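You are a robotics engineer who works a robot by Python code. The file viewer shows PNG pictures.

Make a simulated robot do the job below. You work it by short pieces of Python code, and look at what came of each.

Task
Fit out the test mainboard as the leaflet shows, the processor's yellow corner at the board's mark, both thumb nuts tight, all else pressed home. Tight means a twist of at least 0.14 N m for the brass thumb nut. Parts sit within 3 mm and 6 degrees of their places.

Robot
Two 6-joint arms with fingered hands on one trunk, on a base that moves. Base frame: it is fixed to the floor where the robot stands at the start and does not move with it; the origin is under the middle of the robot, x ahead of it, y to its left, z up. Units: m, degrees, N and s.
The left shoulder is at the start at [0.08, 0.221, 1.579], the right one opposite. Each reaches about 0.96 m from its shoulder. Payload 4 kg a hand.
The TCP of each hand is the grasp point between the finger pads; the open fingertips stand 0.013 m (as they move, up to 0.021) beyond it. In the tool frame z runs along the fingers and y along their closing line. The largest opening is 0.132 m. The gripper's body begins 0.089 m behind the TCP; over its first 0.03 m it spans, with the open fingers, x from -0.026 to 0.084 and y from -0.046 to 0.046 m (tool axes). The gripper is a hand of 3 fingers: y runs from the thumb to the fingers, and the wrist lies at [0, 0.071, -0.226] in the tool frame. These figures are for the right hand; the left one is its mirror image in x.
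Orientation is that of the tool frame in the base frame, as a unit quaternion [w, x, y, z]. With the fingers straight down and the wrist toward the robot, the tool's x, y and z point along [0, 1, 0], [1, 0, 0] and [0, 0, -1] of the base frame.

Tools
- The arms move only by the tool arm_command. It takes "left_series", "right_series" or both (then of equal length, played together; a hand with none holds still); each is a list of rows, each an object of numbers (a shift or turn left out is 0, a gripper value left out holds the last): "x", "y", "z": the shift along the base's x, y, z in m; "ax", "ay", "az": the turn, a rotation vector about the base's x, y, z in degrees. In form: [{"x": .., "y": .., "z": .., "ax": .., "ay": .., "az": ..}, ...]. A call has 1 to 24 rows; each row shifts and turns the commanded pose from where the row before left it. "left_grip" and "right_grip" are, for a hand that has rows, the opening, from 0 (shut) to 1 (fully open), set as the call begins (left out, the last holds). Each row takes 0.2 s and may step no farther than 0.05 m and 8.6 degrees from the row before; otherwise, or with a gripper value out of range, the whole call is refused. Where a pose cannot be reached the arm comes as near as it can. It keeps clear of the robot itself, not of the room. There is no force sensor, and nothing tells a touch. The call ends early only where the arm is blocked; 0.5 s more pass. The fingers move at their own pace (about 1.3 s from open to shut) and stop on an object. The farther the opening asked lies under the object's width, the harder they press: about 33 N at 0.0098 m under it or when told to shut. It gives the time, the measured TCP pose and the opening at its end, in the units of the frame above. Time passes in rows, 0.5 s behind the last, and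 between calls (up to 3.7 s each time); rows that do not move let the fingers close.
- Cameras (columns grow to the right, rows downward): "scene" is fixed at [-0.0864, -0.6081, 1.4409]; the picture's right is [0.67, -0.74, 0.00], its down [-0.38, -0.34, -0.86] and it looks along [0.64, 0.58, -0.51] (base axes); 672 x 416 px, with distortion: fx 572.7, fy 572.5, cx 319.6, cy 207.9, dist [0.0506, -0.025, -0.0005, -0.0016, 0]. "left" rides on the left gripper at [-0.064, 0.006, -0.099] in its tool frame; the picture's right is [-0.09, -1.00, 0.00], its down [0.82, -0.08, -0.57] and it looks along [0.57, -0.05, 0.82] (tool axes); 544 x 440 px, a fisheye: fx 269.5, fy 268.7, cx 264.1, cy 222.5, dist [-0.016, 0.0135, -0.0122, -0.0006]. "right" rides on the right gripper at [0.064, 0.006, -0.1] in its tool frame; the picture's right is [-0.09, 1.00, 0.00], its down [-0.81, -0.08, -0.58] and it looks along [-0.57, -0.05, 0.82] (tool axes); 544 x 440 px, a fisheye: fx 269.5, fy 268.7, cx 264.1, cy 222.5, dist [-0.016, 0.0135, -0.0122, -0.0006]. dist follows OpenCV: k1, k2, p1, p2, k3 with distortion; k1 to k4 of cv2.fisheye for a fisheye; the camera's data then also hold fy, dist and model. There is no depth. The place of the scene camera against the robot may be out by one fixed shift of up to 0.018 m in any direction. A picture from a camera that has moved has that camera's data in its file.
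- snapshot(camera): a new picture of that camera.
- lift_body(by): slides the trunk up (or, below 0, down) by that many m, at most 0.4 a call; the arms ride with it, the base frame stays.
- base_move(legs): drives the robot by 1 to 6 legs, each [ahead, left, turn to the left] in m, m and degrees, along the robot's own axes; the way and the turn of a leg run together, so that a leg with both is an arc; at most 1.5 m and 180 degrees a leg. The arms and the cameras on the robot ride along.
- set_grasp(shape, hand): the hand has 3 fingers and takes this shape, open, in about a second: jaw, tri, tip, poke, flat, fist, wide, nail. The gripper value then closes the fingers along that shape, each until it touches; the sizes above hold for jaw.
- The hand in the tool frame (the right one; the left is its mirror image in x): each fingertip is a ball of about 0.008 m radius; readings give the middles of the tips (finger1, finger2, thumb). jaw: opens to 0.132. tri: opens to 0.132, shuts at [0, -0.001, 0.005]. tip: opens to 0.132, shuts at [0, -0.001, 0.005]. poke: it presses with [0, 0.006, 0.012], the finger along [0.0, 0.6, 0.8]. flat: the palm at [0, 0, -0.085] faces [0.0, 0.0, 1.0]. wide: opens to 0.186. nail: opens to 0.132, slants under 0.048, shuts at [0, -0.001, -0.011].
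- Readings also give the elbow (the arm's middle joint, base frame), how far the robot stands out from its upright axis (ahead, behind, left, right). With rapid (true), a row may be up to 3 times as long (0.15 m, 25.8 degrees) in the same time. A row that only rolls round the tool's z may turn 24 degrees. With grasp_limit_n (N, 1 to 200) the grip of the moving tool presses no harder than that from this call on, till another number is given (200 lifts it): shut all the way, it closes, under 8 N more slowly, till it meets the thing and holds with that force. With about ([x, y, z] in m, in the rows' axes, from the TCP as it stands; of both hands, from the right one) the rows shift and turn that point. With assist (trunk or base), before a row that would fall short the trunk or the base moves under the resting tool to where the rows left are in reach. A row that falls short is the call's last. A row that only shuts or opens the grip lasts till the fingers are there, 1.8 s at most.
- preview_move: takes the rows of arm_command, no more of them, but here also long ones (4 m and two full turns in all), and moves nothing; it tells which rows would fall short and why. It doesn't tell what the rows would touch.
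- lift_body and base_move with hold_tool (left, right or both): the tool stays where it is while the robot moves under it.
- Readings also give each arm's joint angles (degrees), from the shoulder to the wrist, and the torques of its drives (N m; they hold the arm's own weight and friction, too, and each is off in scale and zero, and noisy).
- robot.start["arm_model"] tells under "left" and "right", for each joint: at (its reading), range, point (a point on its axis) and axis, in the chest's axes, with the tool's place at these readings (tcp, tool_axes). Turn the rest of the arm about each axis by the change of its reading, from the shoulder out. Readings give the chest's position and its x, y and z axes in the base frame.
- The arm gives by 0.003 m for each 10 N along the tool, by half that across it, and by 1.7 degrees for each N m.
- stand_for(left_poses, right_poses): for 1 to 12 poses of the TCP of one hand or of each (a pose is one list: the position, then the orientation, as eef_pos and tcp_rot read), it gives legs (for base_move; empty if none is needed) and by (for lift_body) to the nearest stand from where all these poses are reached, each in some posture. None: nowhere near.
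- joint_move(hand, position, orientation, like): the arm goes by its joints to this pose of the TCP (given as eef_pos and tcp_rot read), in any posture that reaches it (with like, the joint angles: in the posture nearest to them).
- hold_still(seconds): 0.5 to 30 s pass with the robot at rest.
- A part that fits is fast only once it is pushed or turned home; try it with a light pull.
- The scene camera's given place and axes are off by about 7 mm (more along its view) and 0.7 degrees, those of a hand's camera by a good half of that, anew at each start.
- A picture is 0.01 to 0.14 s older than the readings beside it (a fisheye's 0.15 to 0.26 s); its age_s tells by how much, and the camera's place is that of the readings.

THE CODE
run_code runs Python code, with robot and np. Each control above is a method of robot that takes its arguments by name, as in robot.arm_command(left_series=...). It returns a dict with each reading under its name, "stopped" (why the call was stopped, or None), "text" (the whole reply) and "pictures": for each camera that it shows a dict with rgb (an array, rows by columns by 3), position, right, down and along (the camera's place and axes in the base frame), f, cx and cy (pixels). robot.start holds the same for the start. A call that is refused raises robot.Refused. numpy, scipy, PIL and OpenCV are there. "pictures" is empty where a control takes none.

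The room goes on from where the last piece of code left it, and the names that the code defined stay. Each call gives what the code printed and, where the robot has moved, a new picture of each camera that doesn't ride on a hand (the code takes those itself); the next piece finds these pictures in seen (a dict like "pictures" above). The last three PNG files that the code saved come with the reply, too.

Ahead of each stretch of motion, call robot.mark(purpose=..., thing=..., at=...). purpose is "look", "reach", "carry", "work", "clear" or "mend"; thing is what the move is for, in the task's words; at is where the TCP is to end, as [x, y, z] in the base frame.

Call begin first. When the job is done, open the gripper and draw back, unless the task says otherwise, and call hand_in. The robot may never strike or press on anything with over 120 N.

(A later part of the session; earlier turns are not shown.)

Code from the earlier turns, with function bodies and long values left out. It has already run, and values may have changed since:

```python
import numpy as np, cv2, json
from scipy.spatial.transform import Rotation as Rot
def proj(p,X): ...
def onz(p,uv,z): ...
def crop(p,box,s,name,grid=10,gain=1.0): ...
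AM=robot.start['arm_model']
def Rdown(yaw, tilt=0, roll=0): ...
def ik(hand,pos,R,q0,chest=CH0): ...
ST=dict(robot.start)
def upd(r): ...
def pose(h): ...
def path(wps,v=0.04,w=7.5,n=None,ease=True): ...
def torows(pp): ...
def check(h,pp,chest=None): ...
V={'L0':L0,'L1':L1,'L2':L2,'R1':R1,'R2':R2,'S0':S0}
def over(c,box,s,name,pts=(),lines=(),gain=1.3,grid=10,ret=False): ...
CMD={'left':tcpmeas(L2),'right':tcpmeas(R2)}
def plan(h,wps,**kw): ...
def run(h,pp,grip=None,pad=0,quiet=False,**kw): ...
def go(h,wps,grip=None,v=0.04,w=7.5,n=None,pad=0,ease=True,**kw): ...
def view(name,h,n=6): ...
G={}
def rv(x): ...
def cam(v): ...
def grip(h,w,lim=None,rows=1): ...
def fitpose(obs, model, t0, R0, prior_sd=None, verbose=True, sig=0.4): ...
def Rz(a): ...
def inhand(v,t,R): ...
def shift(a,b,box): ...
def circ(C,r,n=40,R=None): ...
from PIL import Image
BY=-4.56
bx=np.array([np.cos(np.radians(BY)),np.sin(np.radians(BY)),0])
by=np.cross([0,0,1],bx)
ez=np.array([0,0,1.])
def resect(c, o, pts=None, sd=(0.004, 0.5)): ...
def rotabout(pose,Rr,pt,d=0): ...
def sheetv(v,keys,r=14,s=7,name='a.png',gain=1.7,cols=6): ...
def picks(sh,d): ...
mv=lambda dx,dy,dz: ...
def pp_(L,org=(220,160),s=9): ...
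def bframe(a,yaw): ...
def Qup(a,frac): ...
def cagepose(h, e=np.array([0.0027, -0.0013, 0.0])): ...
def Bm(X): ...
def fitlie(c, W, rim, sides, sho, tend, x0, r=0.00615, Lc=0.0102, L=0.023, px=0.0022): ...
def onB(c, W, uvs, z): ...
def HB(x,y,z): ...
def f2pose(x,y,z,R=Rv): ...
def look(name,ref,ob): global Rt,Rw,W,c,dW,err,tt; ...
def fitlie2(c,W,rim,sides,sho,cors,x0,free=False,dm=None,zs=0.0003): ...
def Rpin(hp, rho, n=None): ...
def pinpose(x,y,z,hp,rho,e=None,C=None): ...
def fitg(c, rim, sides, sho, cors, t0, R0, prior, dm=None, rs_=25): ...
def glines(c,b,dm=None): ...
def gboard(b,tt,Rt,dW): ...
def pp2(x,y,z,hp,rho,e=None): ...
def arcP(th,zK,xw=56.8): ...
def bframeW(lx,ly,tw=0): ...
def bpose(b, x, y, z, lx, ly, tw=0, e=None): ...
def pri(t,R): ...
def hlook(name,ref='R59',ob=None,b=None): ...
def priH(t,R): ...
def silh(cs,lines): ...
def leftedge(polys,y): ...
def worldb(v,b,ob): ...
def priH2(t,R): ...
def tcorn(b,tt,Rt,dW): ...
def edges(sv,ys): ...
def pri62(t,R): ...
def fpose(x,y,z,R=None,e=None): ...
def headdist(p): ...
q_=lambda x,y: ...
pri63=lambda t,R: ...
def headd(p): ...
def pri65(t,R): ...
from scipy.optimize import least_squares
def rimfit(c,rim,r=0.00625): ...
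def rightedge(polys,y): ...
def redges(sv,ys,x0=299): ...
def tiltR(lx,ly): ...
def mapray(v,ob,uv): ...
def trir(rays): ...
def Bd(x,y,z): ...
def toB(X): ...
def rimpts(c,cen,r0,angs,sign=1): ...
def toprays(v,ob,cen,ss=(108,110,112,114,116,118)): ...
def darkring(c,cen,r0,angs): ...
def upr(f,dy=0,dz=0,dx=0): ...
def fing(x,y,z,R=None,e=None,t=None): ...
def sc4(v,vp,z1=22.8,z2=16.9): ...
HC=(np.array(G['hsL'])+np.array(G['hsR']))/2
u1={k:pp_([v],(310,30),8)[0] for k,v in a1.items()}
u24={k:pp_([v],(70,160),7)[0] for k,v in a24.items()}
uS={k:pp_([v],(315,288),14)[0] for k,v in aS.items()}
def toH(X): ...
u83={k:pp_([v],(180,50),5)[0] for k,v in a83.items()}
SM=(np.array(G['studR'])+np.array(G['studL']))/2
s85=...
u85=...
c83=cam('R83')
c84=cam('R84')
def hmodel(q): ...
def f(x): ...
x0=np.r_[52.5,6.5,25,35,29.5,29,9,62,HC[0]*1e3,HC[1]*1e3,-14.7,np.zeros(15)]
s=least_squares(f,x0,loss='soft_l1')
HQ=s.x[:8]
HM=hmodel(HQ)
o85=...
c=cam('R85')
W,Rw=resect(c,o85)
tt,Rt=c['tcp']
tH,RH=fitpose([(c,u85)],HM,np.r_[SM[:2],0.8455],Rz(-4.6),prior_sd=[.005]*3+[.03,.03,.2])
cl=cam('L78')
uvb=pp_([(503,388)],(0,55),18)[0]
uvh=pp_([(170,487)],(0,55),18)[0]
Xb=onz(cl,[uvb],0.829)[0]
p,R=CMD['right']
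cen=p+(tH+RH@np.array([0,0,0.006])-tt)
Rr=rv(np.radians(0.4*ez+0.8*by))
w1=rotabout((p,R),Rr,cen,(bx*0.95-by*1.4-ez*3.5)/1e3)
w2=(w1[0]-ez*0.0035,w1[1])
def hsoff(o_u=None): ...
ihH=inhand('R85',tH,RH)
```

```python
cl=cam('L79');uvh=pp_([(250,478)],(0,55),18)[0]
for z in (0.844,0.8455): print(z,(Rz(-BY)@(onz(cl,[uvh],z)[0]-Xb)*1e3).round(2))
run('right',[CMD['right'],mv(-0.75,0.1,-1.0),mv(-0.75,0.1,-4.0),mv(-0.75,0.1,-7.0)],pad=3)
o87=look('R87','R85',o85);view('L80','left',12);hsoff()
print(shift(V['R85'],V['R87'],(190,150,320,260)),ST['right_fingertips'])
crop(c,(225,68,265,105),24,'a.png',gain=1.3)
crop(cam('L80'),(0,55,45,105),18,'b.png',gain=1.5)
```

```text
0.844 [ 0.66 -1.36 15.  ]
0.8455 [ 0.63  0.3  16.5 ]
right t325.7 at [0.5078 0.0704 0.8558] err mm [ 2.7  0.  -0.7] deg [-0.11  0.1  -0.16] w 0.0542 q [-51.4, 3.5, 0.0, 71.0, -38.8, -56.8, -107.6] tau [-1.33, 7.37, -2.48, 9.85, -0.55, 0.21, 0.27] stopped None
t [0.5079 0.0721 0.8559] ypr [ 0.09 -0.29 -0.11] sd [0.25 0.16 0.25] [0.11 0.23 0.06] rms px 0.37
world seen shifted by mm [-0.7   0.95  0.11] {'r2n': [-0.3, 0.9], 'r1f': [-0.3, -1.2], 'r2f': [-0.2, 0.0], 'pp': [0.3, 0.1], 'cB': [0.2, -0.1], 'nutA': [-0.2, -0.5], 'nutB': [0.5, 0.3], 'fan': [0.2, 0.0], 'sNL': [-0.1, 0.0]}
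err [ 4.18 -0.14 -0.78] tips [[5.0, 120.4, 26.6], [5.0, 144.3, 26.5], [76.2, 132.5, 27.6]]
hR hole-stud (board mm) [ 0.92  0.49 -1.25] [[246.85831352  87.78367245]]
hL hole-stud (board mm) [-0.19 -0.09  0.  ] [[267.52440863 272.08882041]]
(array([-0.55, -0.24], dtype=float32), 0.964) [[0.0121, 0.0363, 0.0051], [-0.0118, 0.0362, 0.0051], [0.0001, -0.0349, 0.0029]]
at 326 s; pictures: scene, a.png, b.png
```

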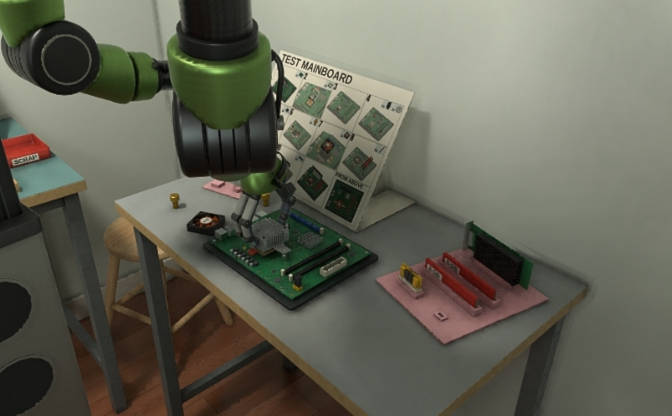

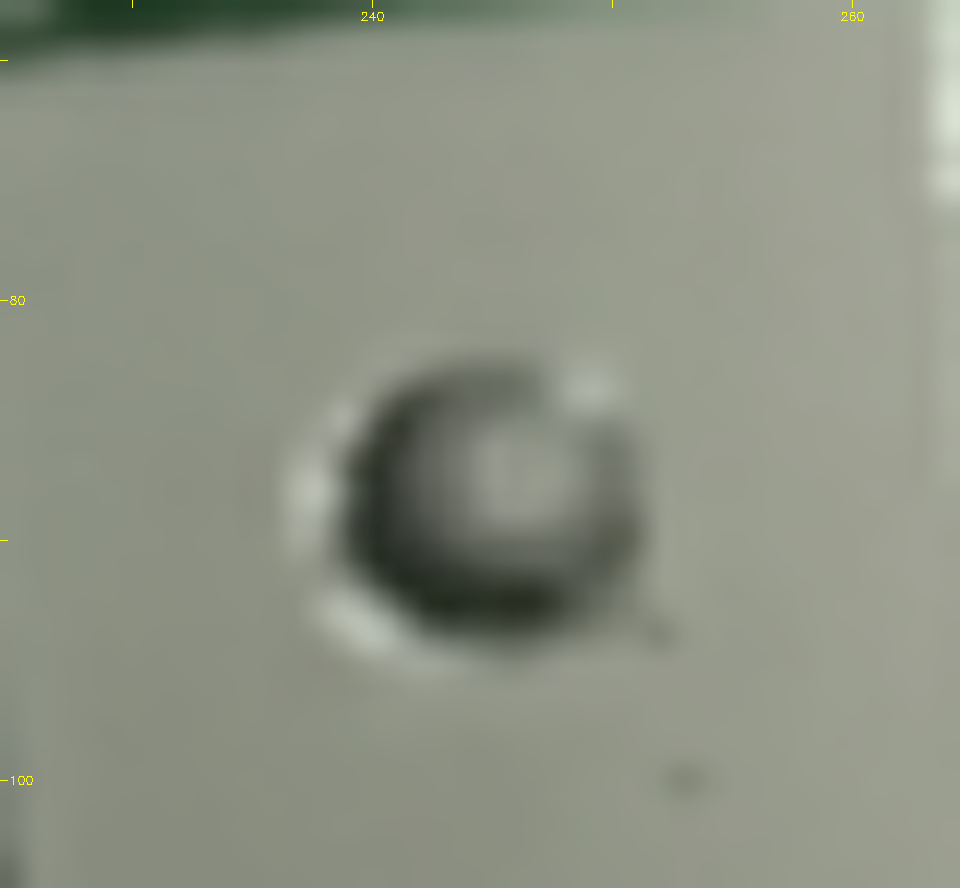

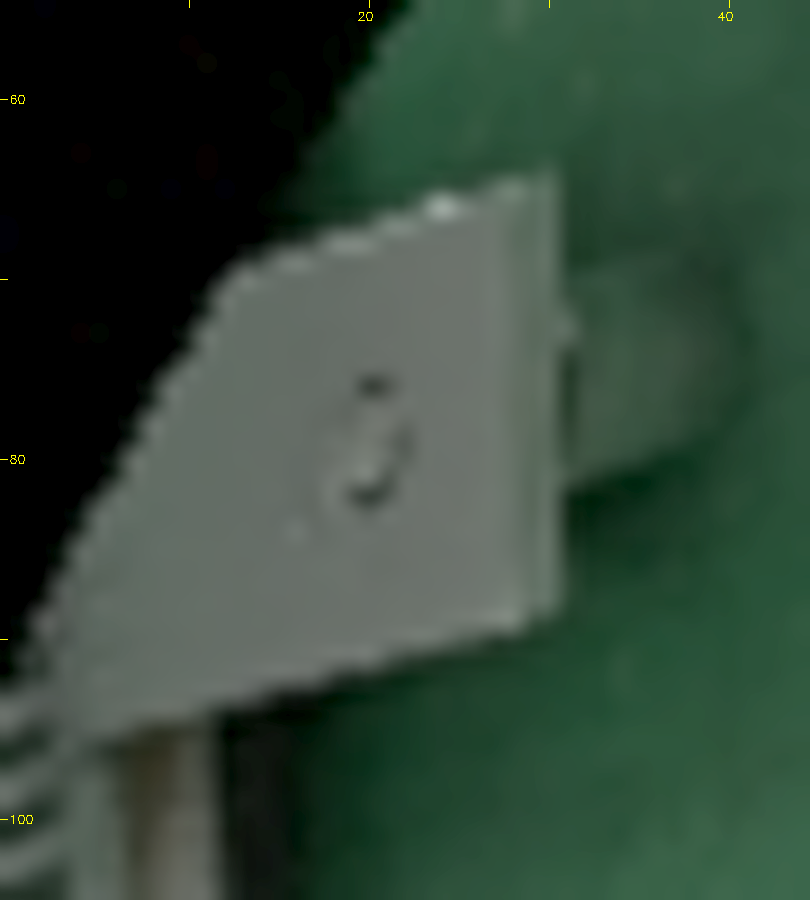

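```python
run('right',[CMD['right'],mv(-0.4,-0.3,-3.5),mv(-0.5,-0.4,-7.0),mv(-0.5,-0.4,-10.0)],pad=3)
o88=look('R88','R85',o85);view('L81','left',12);hsoff()
print(shift(V['R85'],V['R88'],(190,150,320,260)),ST['right_fingertips'])
crop(c,(215,60,280,125),14,'a.png',gain=1.3)
crop(cam('L81'),(0,50,60,115),14,'b.png',gain=1.5)
```

```text
right t327.0 at [0.5085 0.0682 0.8474] err mm [ 3.9 -1.8  0.9] deg [-0.19  0.02 -0.07] w 0.0542 q [-51.3, 3.9, 0.0, 69.2, -39.4, -55.5, -106.5] tau [-0.86, 6.81, -2.68, 6.85, -0.19, 0.35, 0.31] stopped None
t [0.5088 0.068  0.8474] ypr [ 0.17 -0.07 -0.16] sd [0.18 0.18 0.27] [0.12 0.17 0.06] rms px 0.22
world seen shifted by mm [ 0.13 -0.55 -0.24] {'r2n': [-0.1, 0.3], 'r2f': [-0.5, -0.2], 'pp': [0.1, -0.1], 'nutA': [-0.0, -0.2], 'fan': [0.5, 0.2], 'sNL': [-0.0, -0.1]}
err [ 3.93 -0.88  1.38] tips [[4.3, 119.1, 18.7], [4.3, 143.0, 18.6], [75.5, 131.4, 19.8]]
hR hole-stud (board mm) [ 0.34 -0.69 -9.09] [[244.94456105  92.93644754]]
hL hole-stud (board mm) [-0.83 -1.28 -7.83] [[267.03941929 282.99494393]]
(array([-0.33,  0.64], dtype=float32), 0.949) [[0.0121, 0.0363, 0.0051], [-0.0118, 0.0362, 0.0051], [0.0001, -0.0349, 0.0029]]
at 327 s; pictures: scene, a.png, b.png
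```

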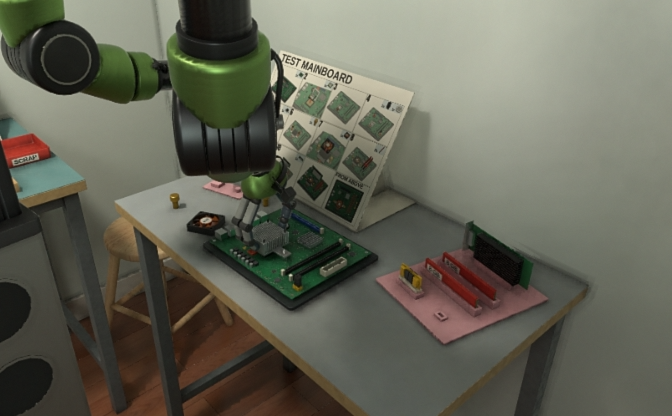

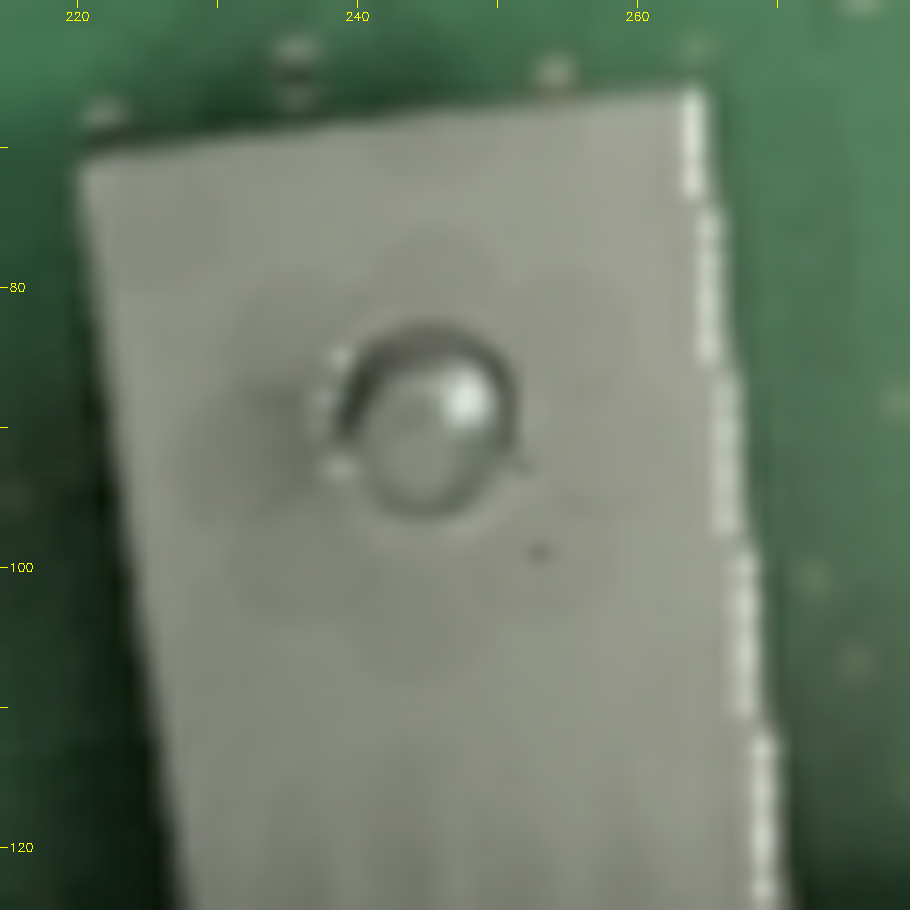

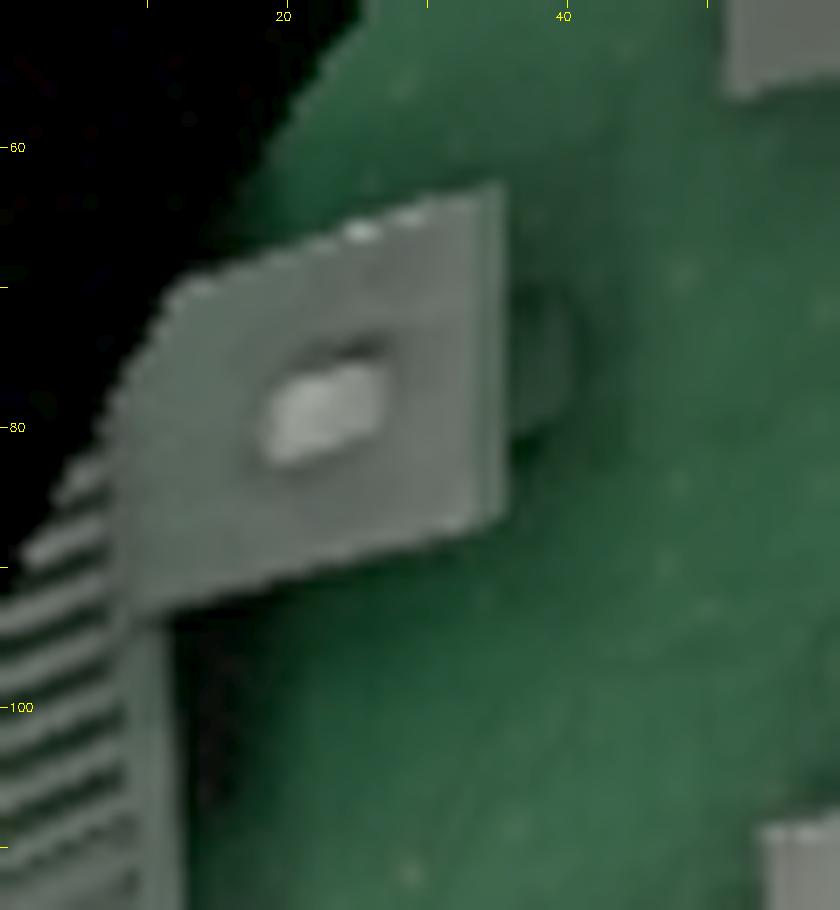

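```python
print(np.array(AM['left']['range']),ST['left_joint angles'],ST['chest position'])
def scan(h,P,psi0,chest=None,tilt=0,roll=0,q0=None,step=6,lim=330):
    ch=np.array(ST['chest position']) if chest is None else np.array(chest)
    q=np.array(ST[h+'_joint angles']) if q0 is None else q0
    for p_,R_ in path([CMD[h],(np.array(P),Rdown(psi0,tilt,roll))],v=0.03): q,m=ik(h,p_,R_,q,ch)
    out={psi0:(int(m),q.round())}
    for sg in (1,-1):
        qq=q.copy()
        for d in range(step,lim,step):
            q2,m=ik(h,np.array(P),Rdown(psi0+sg*d,tilt,roll),qq,ch)
            if m<1: break
            qq=q2;out[psi0+sg*d]=(int(m),qq.round())
    return dict(sorted(out.items()))
for nm,P in(('studL',np.r_[G['studL'][:2],0.865]),('studR',np.r_[G['studR'][:2],0.865]),('nutA',np.r_[G['nutA'][:2],0.83]),('nutB',np.r_[G['nutB'][:2],0.83])):
    o=scan('left',P,-90);print(nm,min(o),max(o))
    if nm[0]=='s':
        for k in list(o)[::3]: print('  ',k,o[k])
```

```text
[[-107.  107.]
 [ -66.  124.]
 [   0.    0.]
 [   2.  147.]
 [-164.  164.]
 [-115.  115.]
 [-172.  172.]] [-2.0, 1.8, 0.0, 78.5, -43.2, -83.4, -83.3] [0.1248, 0.0015, 1.5846]
studL -192 -42
   -192 (4, array([ -20.,  -16.,    0.,   92.,   -8.,  -36., -168.]))
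   -174 (36, array([ -24.,  -15.,    0.,   91.,  -28.,  -44., -135.]))
   -156 (53, array([ -28.,  -13.,    0.,   89.,  -38.,  -56., -112.]))
   -138 (46, array([-30., -10.,   0.,  87., -41., -68., -95.]))
   -120 (34, array([-30.,  -7.,   0.,  83., -41., -80., -81.]))
   -102 (23, array([-30.,  -3.,   0.,  80., -38., -91., -68.]))
   -84 (14, array([ -28.,   -0.,    0.,   77.,  -33., -100.,  -55.]))
   -66 (7, array([ -26.,    2.,    0.,   74.,  -26., -107.,  -41.]))
   -48 (2, array([ -23.,    4.,    0.,   71.,  -17., -112.,  -26.]))
studR -204 138
   -204 (12, array([ -37.,  -10.,    0.,   87.,  -13.,  -38., -160.]))
   -186 (41, array([ -41.,   -9.,    0.,   86.,  -30.,  -46., -130.]))
   -168 (56, array([ -43.,   -7.,    0.,   83.,  -38.,  -58., -109.]))
   -150 (44, array([-45.,  -4.,   0.,  80., -41., -70., -93.]))
   -132 (33, array([-45.,  -0.,   0.,  77., -40., -82., -79.]))
   -114 (22, array([-45.,   3.,   0.,  72., -37., -92., -65.]))
   -96 (14, array([ -43.,    7.,    0.,   69.,  -31., -100.,  -52.]))
   -78 (8, array([ -41.,    9.,    0.,   65.,  -24., -107.,  -37.]))
   -60 (3, array([ -38.,   11.,    0.,   62.,  -15., -111.,  -22.]))
   -42 (1, array([ -36.,   12.,    0.,   61.,   -4., -113.,   -7.]))
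   -24 (1, array([ -33.,   12.,    0.,   61.,    6., -113.,    9.]))
   -6 (4, array([ -30.,   11.,    0.,   63.,   16., -111.,   24.]))
   12 (8, array([ -27.,    9.,    0.,   65.,   25., -106.,   39.]))
   30 (15, array([-25.,   6.,   0.,  69.,  32., -99.,  54.]))
   48 (24, array([-24.,   3.,   0.,  73.,  38., -91.,  67.]))
   66 (34, array([-23.,  -1.,   0.,  77.,  41., -80.,  81.]))
   84 (46, array([-24.,  -4.,   0.,  81.,  41., -69.,  95.]))
   102 (58, array([-25.,  -7.,   0.,  84.,  38., -56., 112.]))
   120 (38, array([-28.,  -9.,   0.,  86.,  29., -45., 134.]))
   138 (7, array([-32., -10.,   0.,  87.,  10., -38., 165.]))
nutA -174 -48
nutB -150 198
at 327 s; pictures: none, as the robot has not moved
```

```python
crop(cam('L81'),(335,20,395,70),16,'a.png',gain=1.5)
crop(cam('R88'),(135,305,185,355),18,'b.png',gain=1.5)
cs=cam('S57');crop(cs,(160,185,190,215),28,'c.png',gain=1.3)
```

```text
at 327 s; pictures: a.png, b.png, c.png
```

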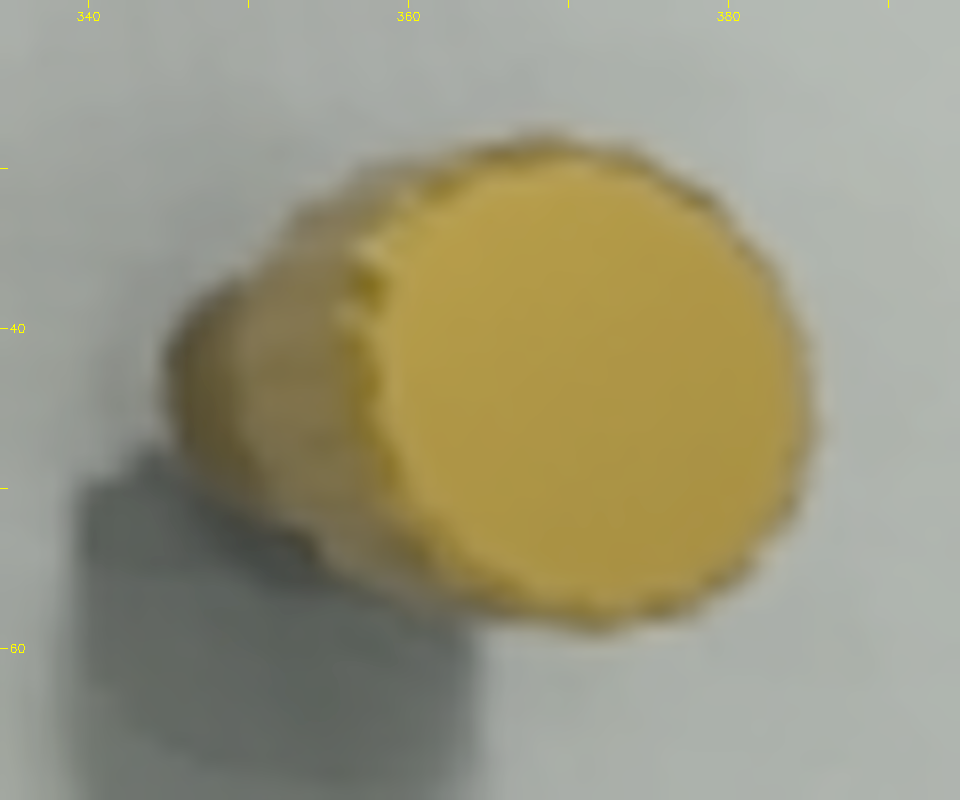

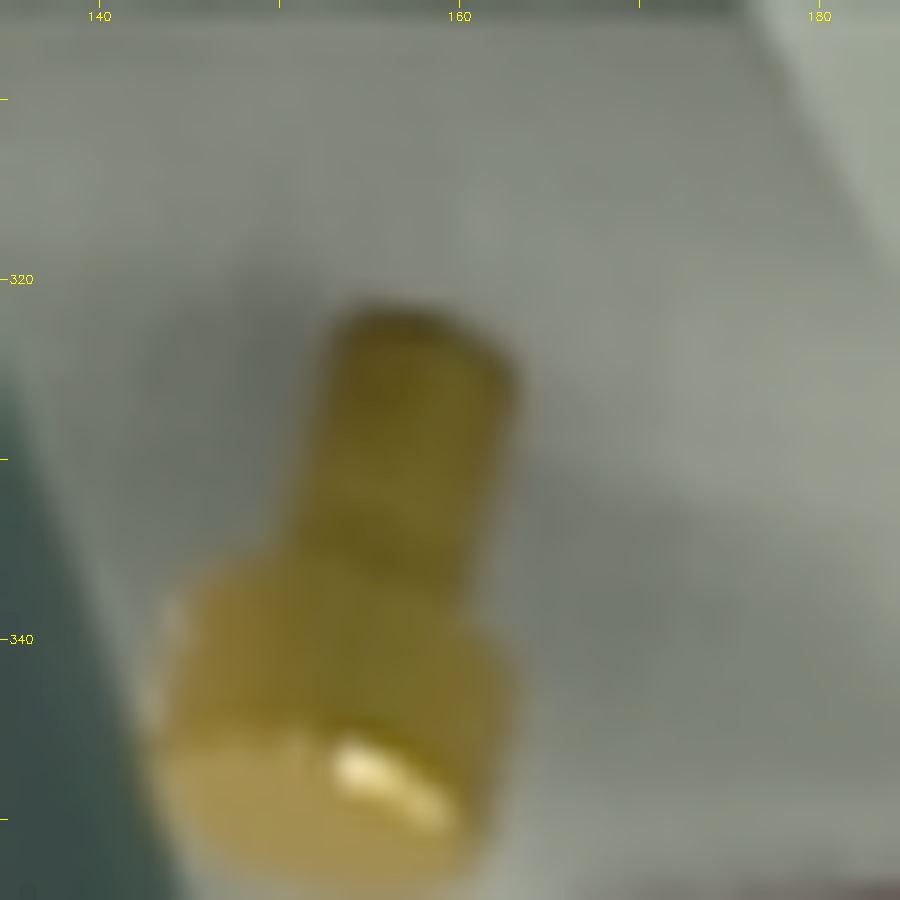

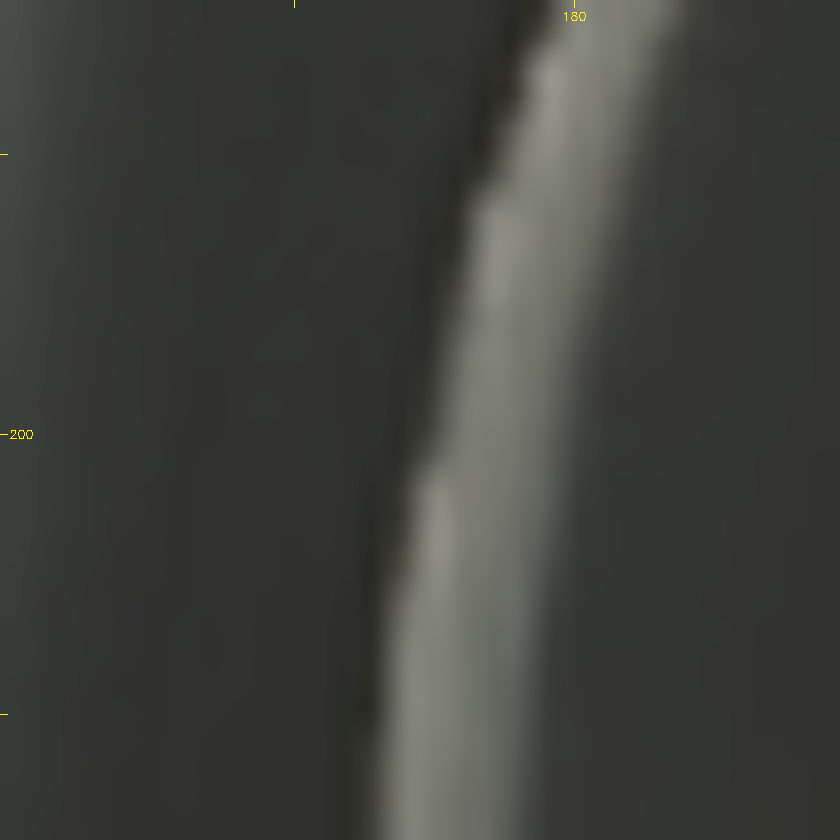

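```python
def nutlines(base,H=0.030,hk=0.011,rk=0.010,rs=0.0055,R=None):
    R=np.eye(3) if R is None else R;a=R[:,2];b=np.array(base)
    return [circ(b+a*H,rk,R=R),circ(b+a*(H-hk),rk,R=R),circ(b,rs,R=R)]
cl=cam('L81');Xn=onz(cl,[pp_([(592,385)],(335,20),16)[0]],0.831)[0];print(Xn,G['nutB'])
over(cl,(335,20,395,70),16,'a.png',lines=nutlines(np.r_[Xn[:2],0.801]),gain=1.5)
c=cam('R88');Xa=onz(c,[pp_([(315,808)],(135,305),18)[0]],0.831)[0];print(Xa,G['nutA'])
over(c,(135,305,185,360),16,'b.png',lines=nutlines(np.r_[Xa[:2],0.801]),gain=1.5)
```

```text
[0.50179867 0.35224036 0.831     ] [0.5009125  0.35302906 0.82989326]
[0.6386126  0.21180246 0.831     ] [0.63997407 0.21515402 0.8302571 ]
at 327 s; pictures: a.png, b.png
```

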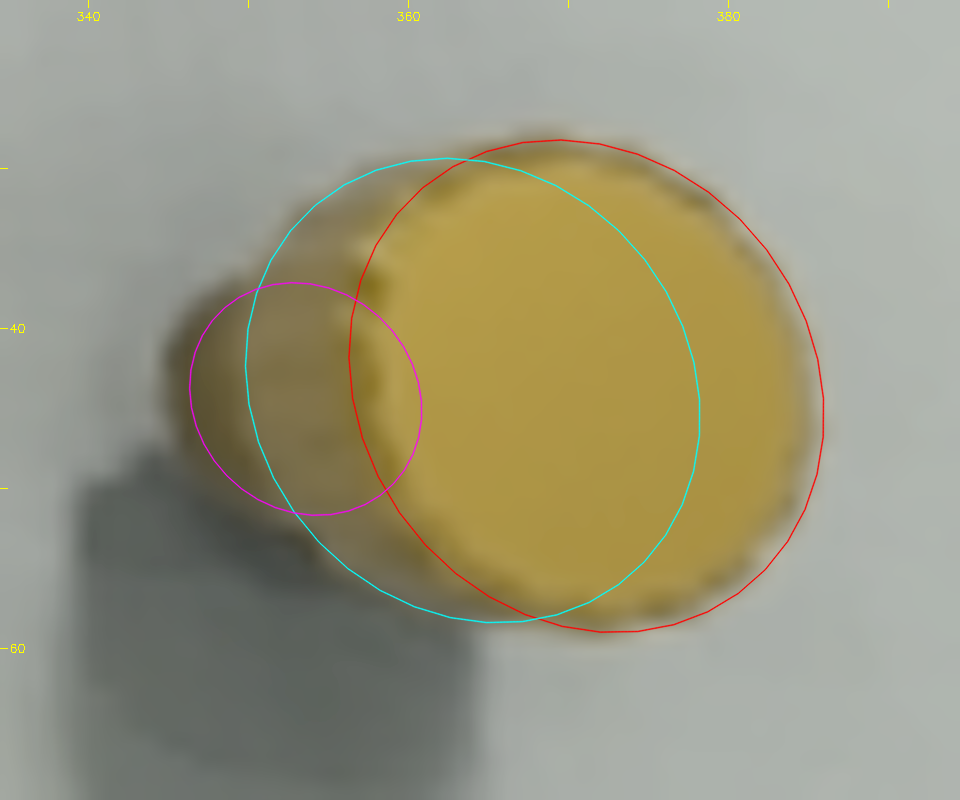

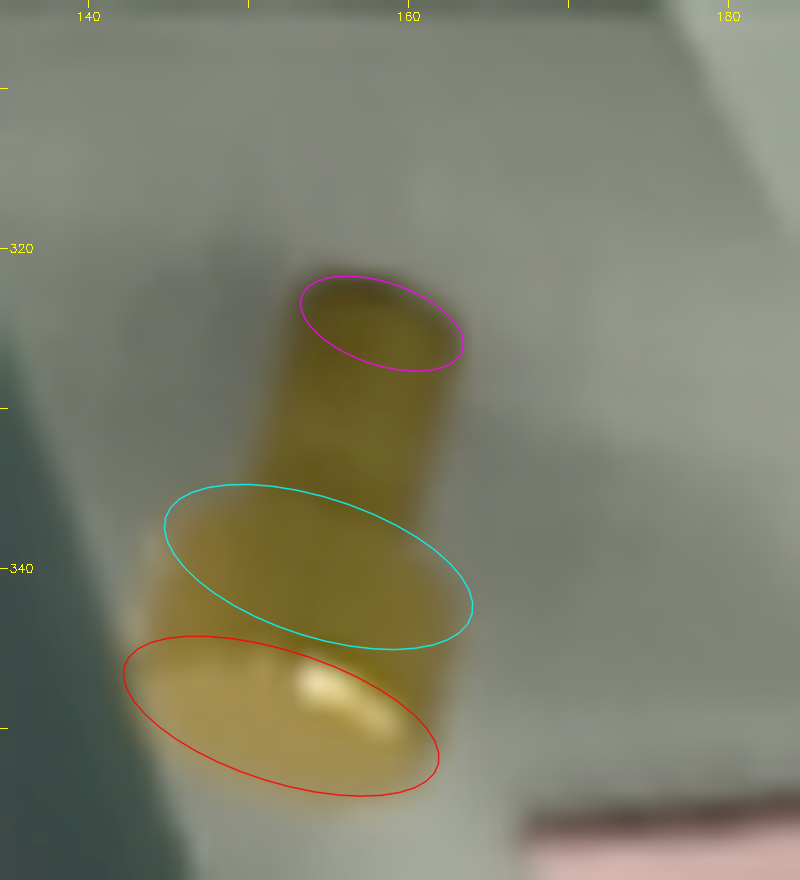

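```python
cl=cam('L81');print('leaflet bottom',onz(cl,[[356,286],[14,243],[180,270]],0.801).round(3))
def run2(pl,pr,gl=None,gr=None,pad=0,**kw):
    n=max(len(pl),len(pr));pl=list(pl)+[pl[-1]]*(n-len(pl));pr=list(pr)+[pr[-1]]*(n-len(pr))
    a=dict(left_series=torows(pl)+[dict(x=0.)]*pad,right_series=torows(pr)+[dict(x=0.)]*pad)
    t=robot.preview_move(**a)['text']
    if 'every row is in reach' not in t: print('NOT MOVED',t);raise RuntimeError('reach')
    if gl is not None: a['left_grip']=float(np.clip(gl/0.132,0,1))
    if gr is not None: a['right_grip']=float(np.clip(gr/0.132,0,1))
    r=upd(robot.arm_command(**a,**kw));CMD['left']=pl[-1];CMD['right']=pr[-1]
    for h in('left','right'):
        p,R=pose(h);print(h,'t%.1f'%ST['time'],'at',p,'err mm',((p-CMD[h][0])*1e3).round(1),'w',ST[h+'_width'],'q',ST[h+'_joint angles'],'stopped',r['stopped'])
    return r
def M(purpose,thing,at): robot.mark(purpose=purpose,thing=thing,at=[round(float(a),4) for a in at])
p,R=CMD['right']
M('clear','heat sink',p+[0,-0.02,0.05])
run('right',[(p,R),(p+ez*0.001,R),(p+ez*0.002,R),(p+ez*0.004,R),(p+ez*0.022,R),(p+[0,-0.01,0.048],R)],grip=0.074)
NC=np.array([0,0.002,0])   # knob axis in the tool frame
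RA=Rdown(-66);nA=np.r_[G['nutA'][:2],0.833]
hovA=(nA+ez*0.024-RA@NC,RA)
pr=plan('right',[(np.array([0.52,-0.03,0.925]),Rdown(173)),(np.array([0.585,-0.205,0.935]),Rdown(165))],v=0.04)
pl=plan('left',[(hovA[0]+[-0.012,0.015,0.022],Rdown(-72)),hovA],n=len(pr)-1)
print(check('left',pl),check('right',pr))
M('reach','brass thumb nut',nA)
run2(pl,pr,gl=0.030,pad=2)
view('L82','left',8);view('R89','right',12)
Image.fromarray(cv2.resize(V['L82']['rgb'],None,fx=2,fy=2,interpolation=cv2.INTER_CUBIC)).save('a.png')
Image.fromarray(cv2.resize(V['R89']['rgb'],None,fx=2,fy=2,interpolation=cv2.INTER_CUBIC)).save('b.png')
```

```text
leaflet bottom [[ 0.74   0.411  0.801]
 [ 0.692 -0.011  0.801]
 [ 0.714  0.218  0.801]]
right t328.5 at [0.507  0.0586 0.8932] err mm [ 2.4 -1.4 -1.3] deg [-0.11  0.1  -0.16] w 0.0729 q [-50.5, 0.0, 0.0, 81.6, -36.0, -61.9, -113.4] tau [-0.67, 6.49, -1.63, 8.87, -0.23, 0.07, 0.26] stopped None
([31, 30, 28, 26, 24, 22, 21, 21, 22, 22], array([ -9.,  21.,   0.,  48., -33., -92., -52.])) ([53, 53, 51, 47, 42, 37, 32, 26, 21, 18], array([  -6.,  -10.,    0.,   98.,  -17.,  -52., -153.]))
left t331.0 at [0.638  0.2164 0.8569] err mm [-1.2 -0.6 -0.1] w 0.0291 q [-8.5, 19.9, 0.0, 48.7, -32.9, -92.6, -51.8] stopped None
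right t331.0 at [ 0.588  -0.2072  0.9354] err mm [ 3.  -2.2  0.4] w 0.0729 q [-6.1, -9.5, 0.0, 98.2, -17.1, -51.7, -152.8] stopped None
at 331 s; pictures: scene, a.png, b.png
```

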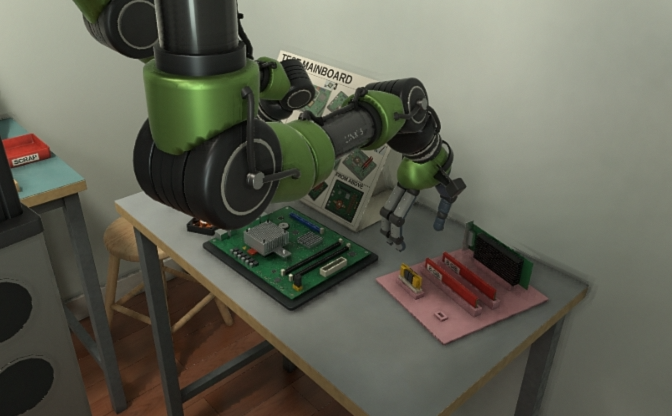

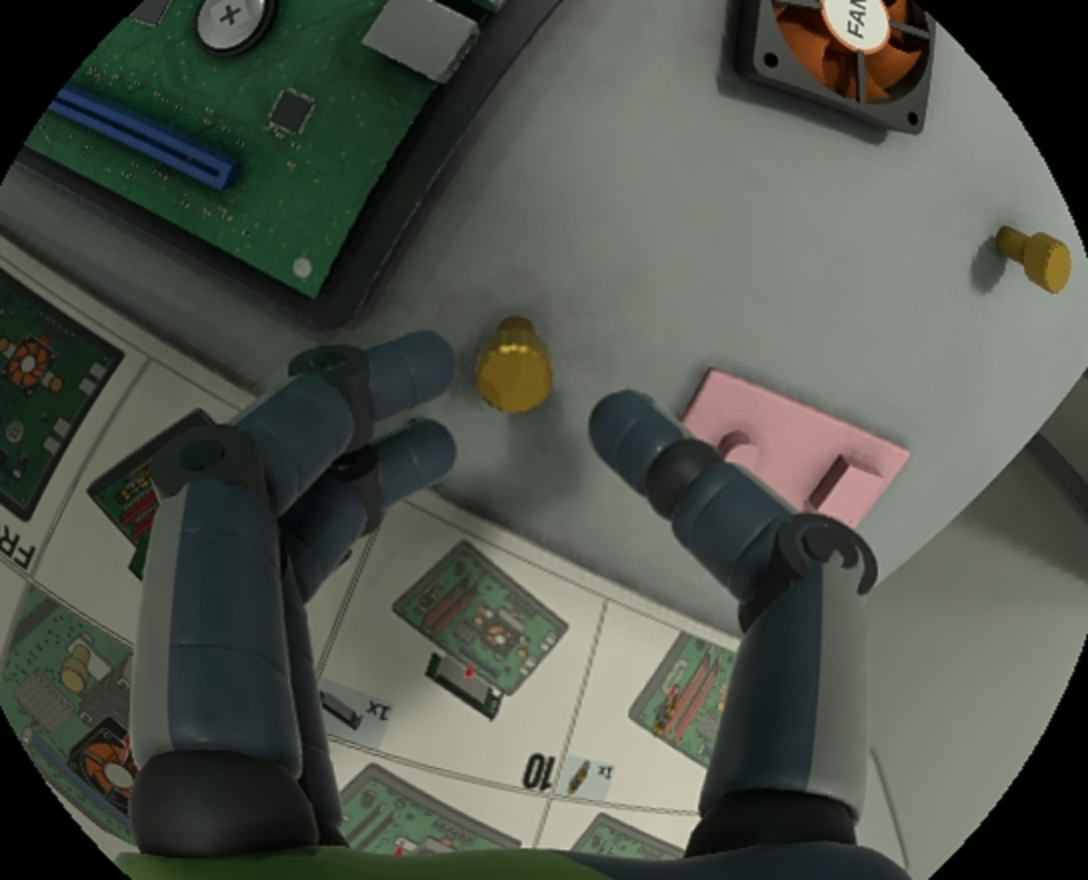

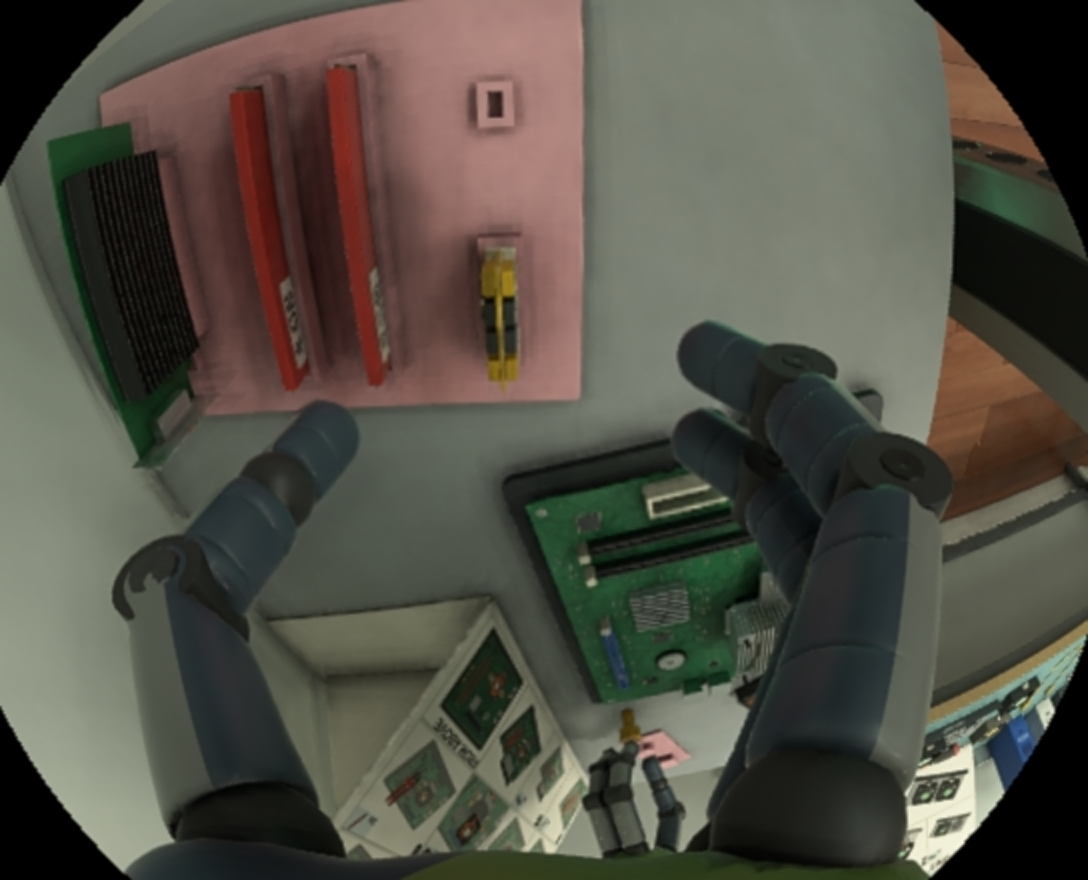

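```python
c=cam('L82');crop(c,(228,150,288,215),15,'a.png',gain=1.5)
def edgepts(c,cen,r0,angs,ch='yel',w=4):
    im=c['rgb'].astype(np.float32)
    g=(im[...,0]-im[...,2]) if ch=='yel' else im.mean(2)
    g=cv2.GaussianBlur(g,(0,0),0.5);out=[]
    for a in np.radians(angs):
        rs=np.arange(r0-w,r0+w+.01,0.1);P=np.array(cen)+np.outer(rs,[np.cos(a),np.sin(a)])
        v=cv2.remap(g,P[:,0].astype(np.float32)[None],P[:,1].astype(np.float32)[None],cv2.INTER_CUBIC)[0]
        d=np.abs(np.gradient(cv2.GaussianBlur(v[None],(0,0),4)[0]));out.append(P[np.argmax(d)])
    return np.array(out)
Pt=edgepts(c,(257.4,189),18,np.arange(0,181,12));Pb=edgepts(c,(257.5,167),9,np.arange(205,336,13),w=3)
def circres(c,C,r,P,R=None):
    q=proj(c,circ(C,r,720,R));return np.array([np.linalg.norm(q-p,axis=1).min() for p in P])
def f(x):
    b=np.r_[x[:2],0.801];return np.r_[circres(c,b+ez*x[2],x[3],Pt)/.4,circres(c,b,x[4],Pb)/.4,(x[3]-.010)/.0003,(x[4]-.006)/.0003]
s=least_squares(f,[0.640,0.215,0.032,0.01,0.006],x_scale=1e-3,diff_step=1e-4);print(s.x.round(4),np.sqrt(np.mean(s.fun**2)))
tt,Rt=c['tcp'];print(tt,'top in tool',(Rt.T@(np.r_[s.x[:2],0.801+s.x[2]]-tt)*1e3).round(1))
over(c,(228,150,288,215),15,'b.png',lines=nutlines(np.r_[s.x[:2],0.801],s.x[2],0.012,s.x[3],s.x[4]),gain=1.5);sA=s.x
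```

```text
[0.6394 0.2158 0.0303 0.0098 0.0059] 0.6176495229009615
[0.63739968 0.21703574 0.8572121 ] top in tool [ 1.4  2.1 25.9]
at 331 s; pictures: a.png, b.png
```

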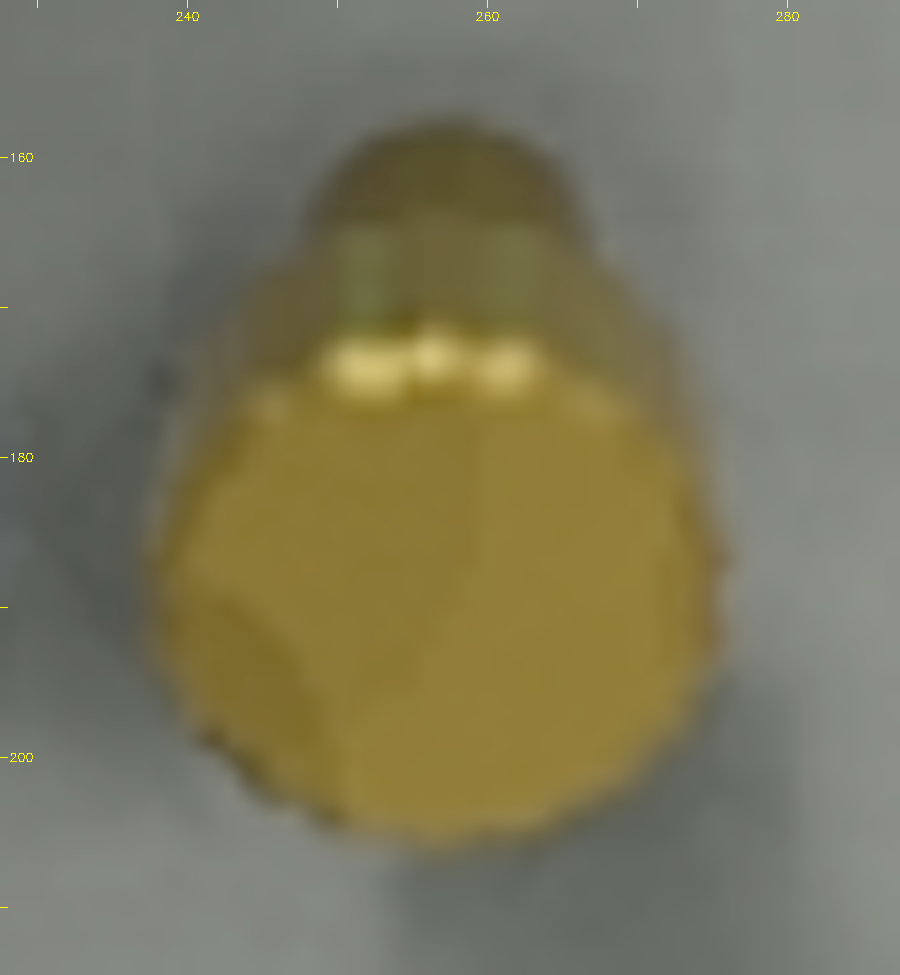

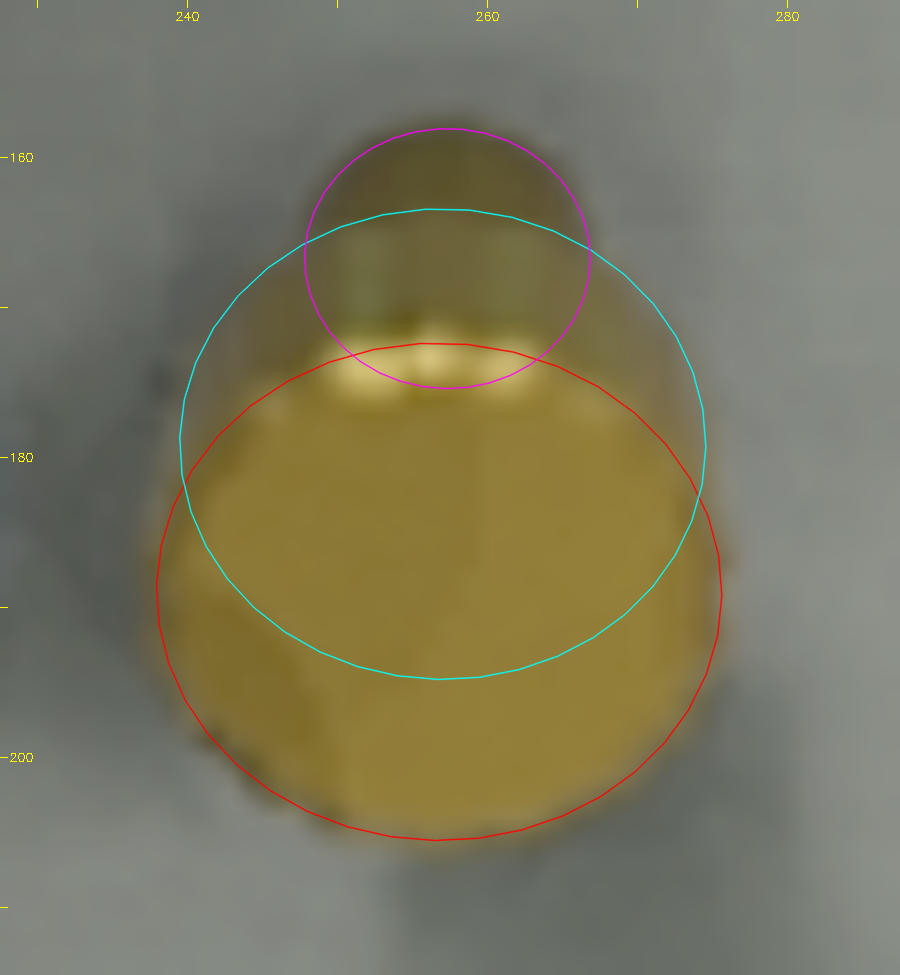

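```python
p,R=CMD['left'];g=p+R@np.array([0.0014,0.0,0])-ez*0.0256
go('left',[(g+ez*0.012,R),(g,R)],grip=0.024,n=3)
grip('left',0.006,lim=15,rows=3)
view('L83','left',8);c=cam('L83');crop(c,(200,150,320,260),8,'a.png',gain=1.6)
```

```text
left t332.1 at [0.6408 0.2153 0.8298] err mm [ 0.4 -2.3 -1.6] deg [-0.27  0.18  0.37] w 0.0236 q [-8.3, 24.5, 0.0, 36.3, -32.6, -86.0, -47.6] tau [1.49, 16.11, 0.63, 4.8, -0.58, -0.25, -0.14] stopped None
left t333.7 w 0.0137 tips [[-0.0126, 0.015, 0.0046], [0.0121, 0.0127, 0.0039], [-0.0002, -0.0115, 0.0031]] at [0.6412, 0.2154, 0.83] stopped None
at 334 s; pictures: scene, a.png
```

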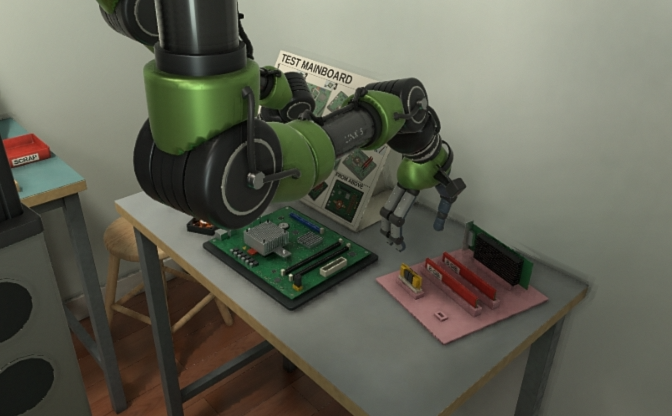

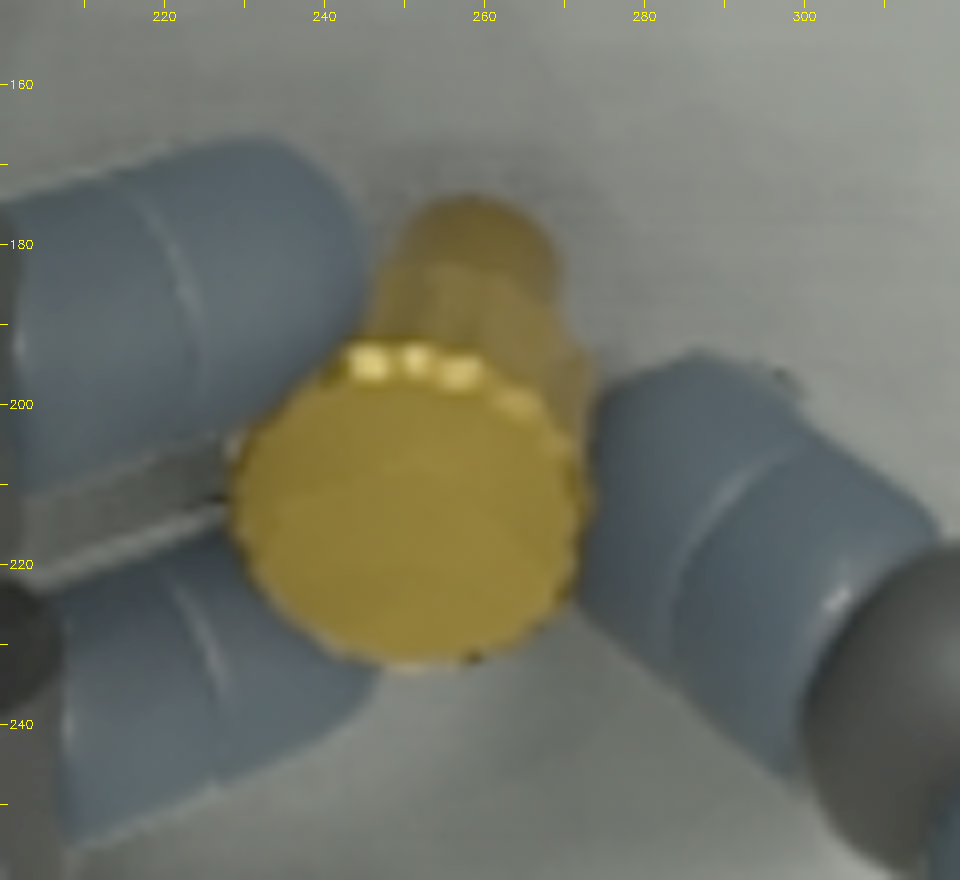

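```python
NH=0.0305
def axR(a):
    a=np.array(a,float);a/=np.linalg.norm(a);u=np.cross([0,1,0],a);u/=np.linalg.norm(u);return np.c_[u,np.cross(a,u),a]
def nutfit(c,Pt,Pb,t0=(0,0.003,-0.001),H=NH,prior=None):
    tt,Rt=c['tcp']
    def un(x): return x[:3],np.array([x[3],x[4],-1.])/np.linalg.norm([x[3],x[4],1])
    def f(x):
        t,a=un(x);Rw_=Rt@axR(a)
        r=np.r_[circres(c,tt+Rt@t,0.0098,Pt,Rw_)/.4,circres(c,tt+Rt@(t-H*a),0.0059,Pb,Rw_)/.4 if len(Pb) else x[3:]/0.05]
        return r if prior is None else np.r_[r,prior(t,a)]
    s=least_squares(f,np.r_[t0,0,0]+1e-5,x_scale=[1e-3]*3+[.03]*2,diff_step=None,jac='3-point',loss='soft_l1');t,a=un(s.x)
    print('TOOL top',(t*1e3).round(2),'foot',((t-H*a)*1e3).round(2),'tilt x,y deg',np.degrees(np.arcsin(a[:2])).round(1),'rms %.2f'%np.sqrt(np.mean(s.fun**2)));return t,a
def circres(c,C,r,P,R=None):
    q=proj(c,circ(C,r,361,R));A,B_=q[:-1],q[1:];d=B_-A;out=[];cen=q.mean(0)
    for p in P:
        u=np.clip(((p-A)*d).sum(1)/(d*d).sum(1),0,1);N=A+d*u[:,None];e=np.linalg.norm(N-p,axis=1);i=e.argmin()
        out.append(e[i]*np.sign(np.linalg.norm(p-cen)-np.linalg.norm(N[i]-cen)))
    return np.array(out)
def nl_tool(c,t,a,H=NH):
    tt,Rt=c['tcp'];return nutlines(tt+Rt@(t-H*a),H,0.010,0.0098,0.0059,Rt@axR(a))
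Pt=edgepts(c,(250.6,213),21.5,np.arange(-5,200,10));Pb=edgepts(c,(258.5,184),10.3,np.arange(205,356,12),w=3)
nt,na=nutfit(c,Pt,Pb)
tt,Rt=c['tcp'];print('foot world',tt+Rt@(nt-NH*na),'was',sA[:2])
over(c,(215,165,290,245),12,'a.png',lines=nl_tool(c,nt,na),gain=1.6)
```

```text
TOOL top [0.45 4.64 0.24] foot [ 0.67  1.14 30.54] tilt x,y deg [-0.4  6.6] rms 0.83
foot world [0.64228338 0.21448062 0.80022812] was [0.63942641 0.21580159]
at 334 s; pictures: a.png
```

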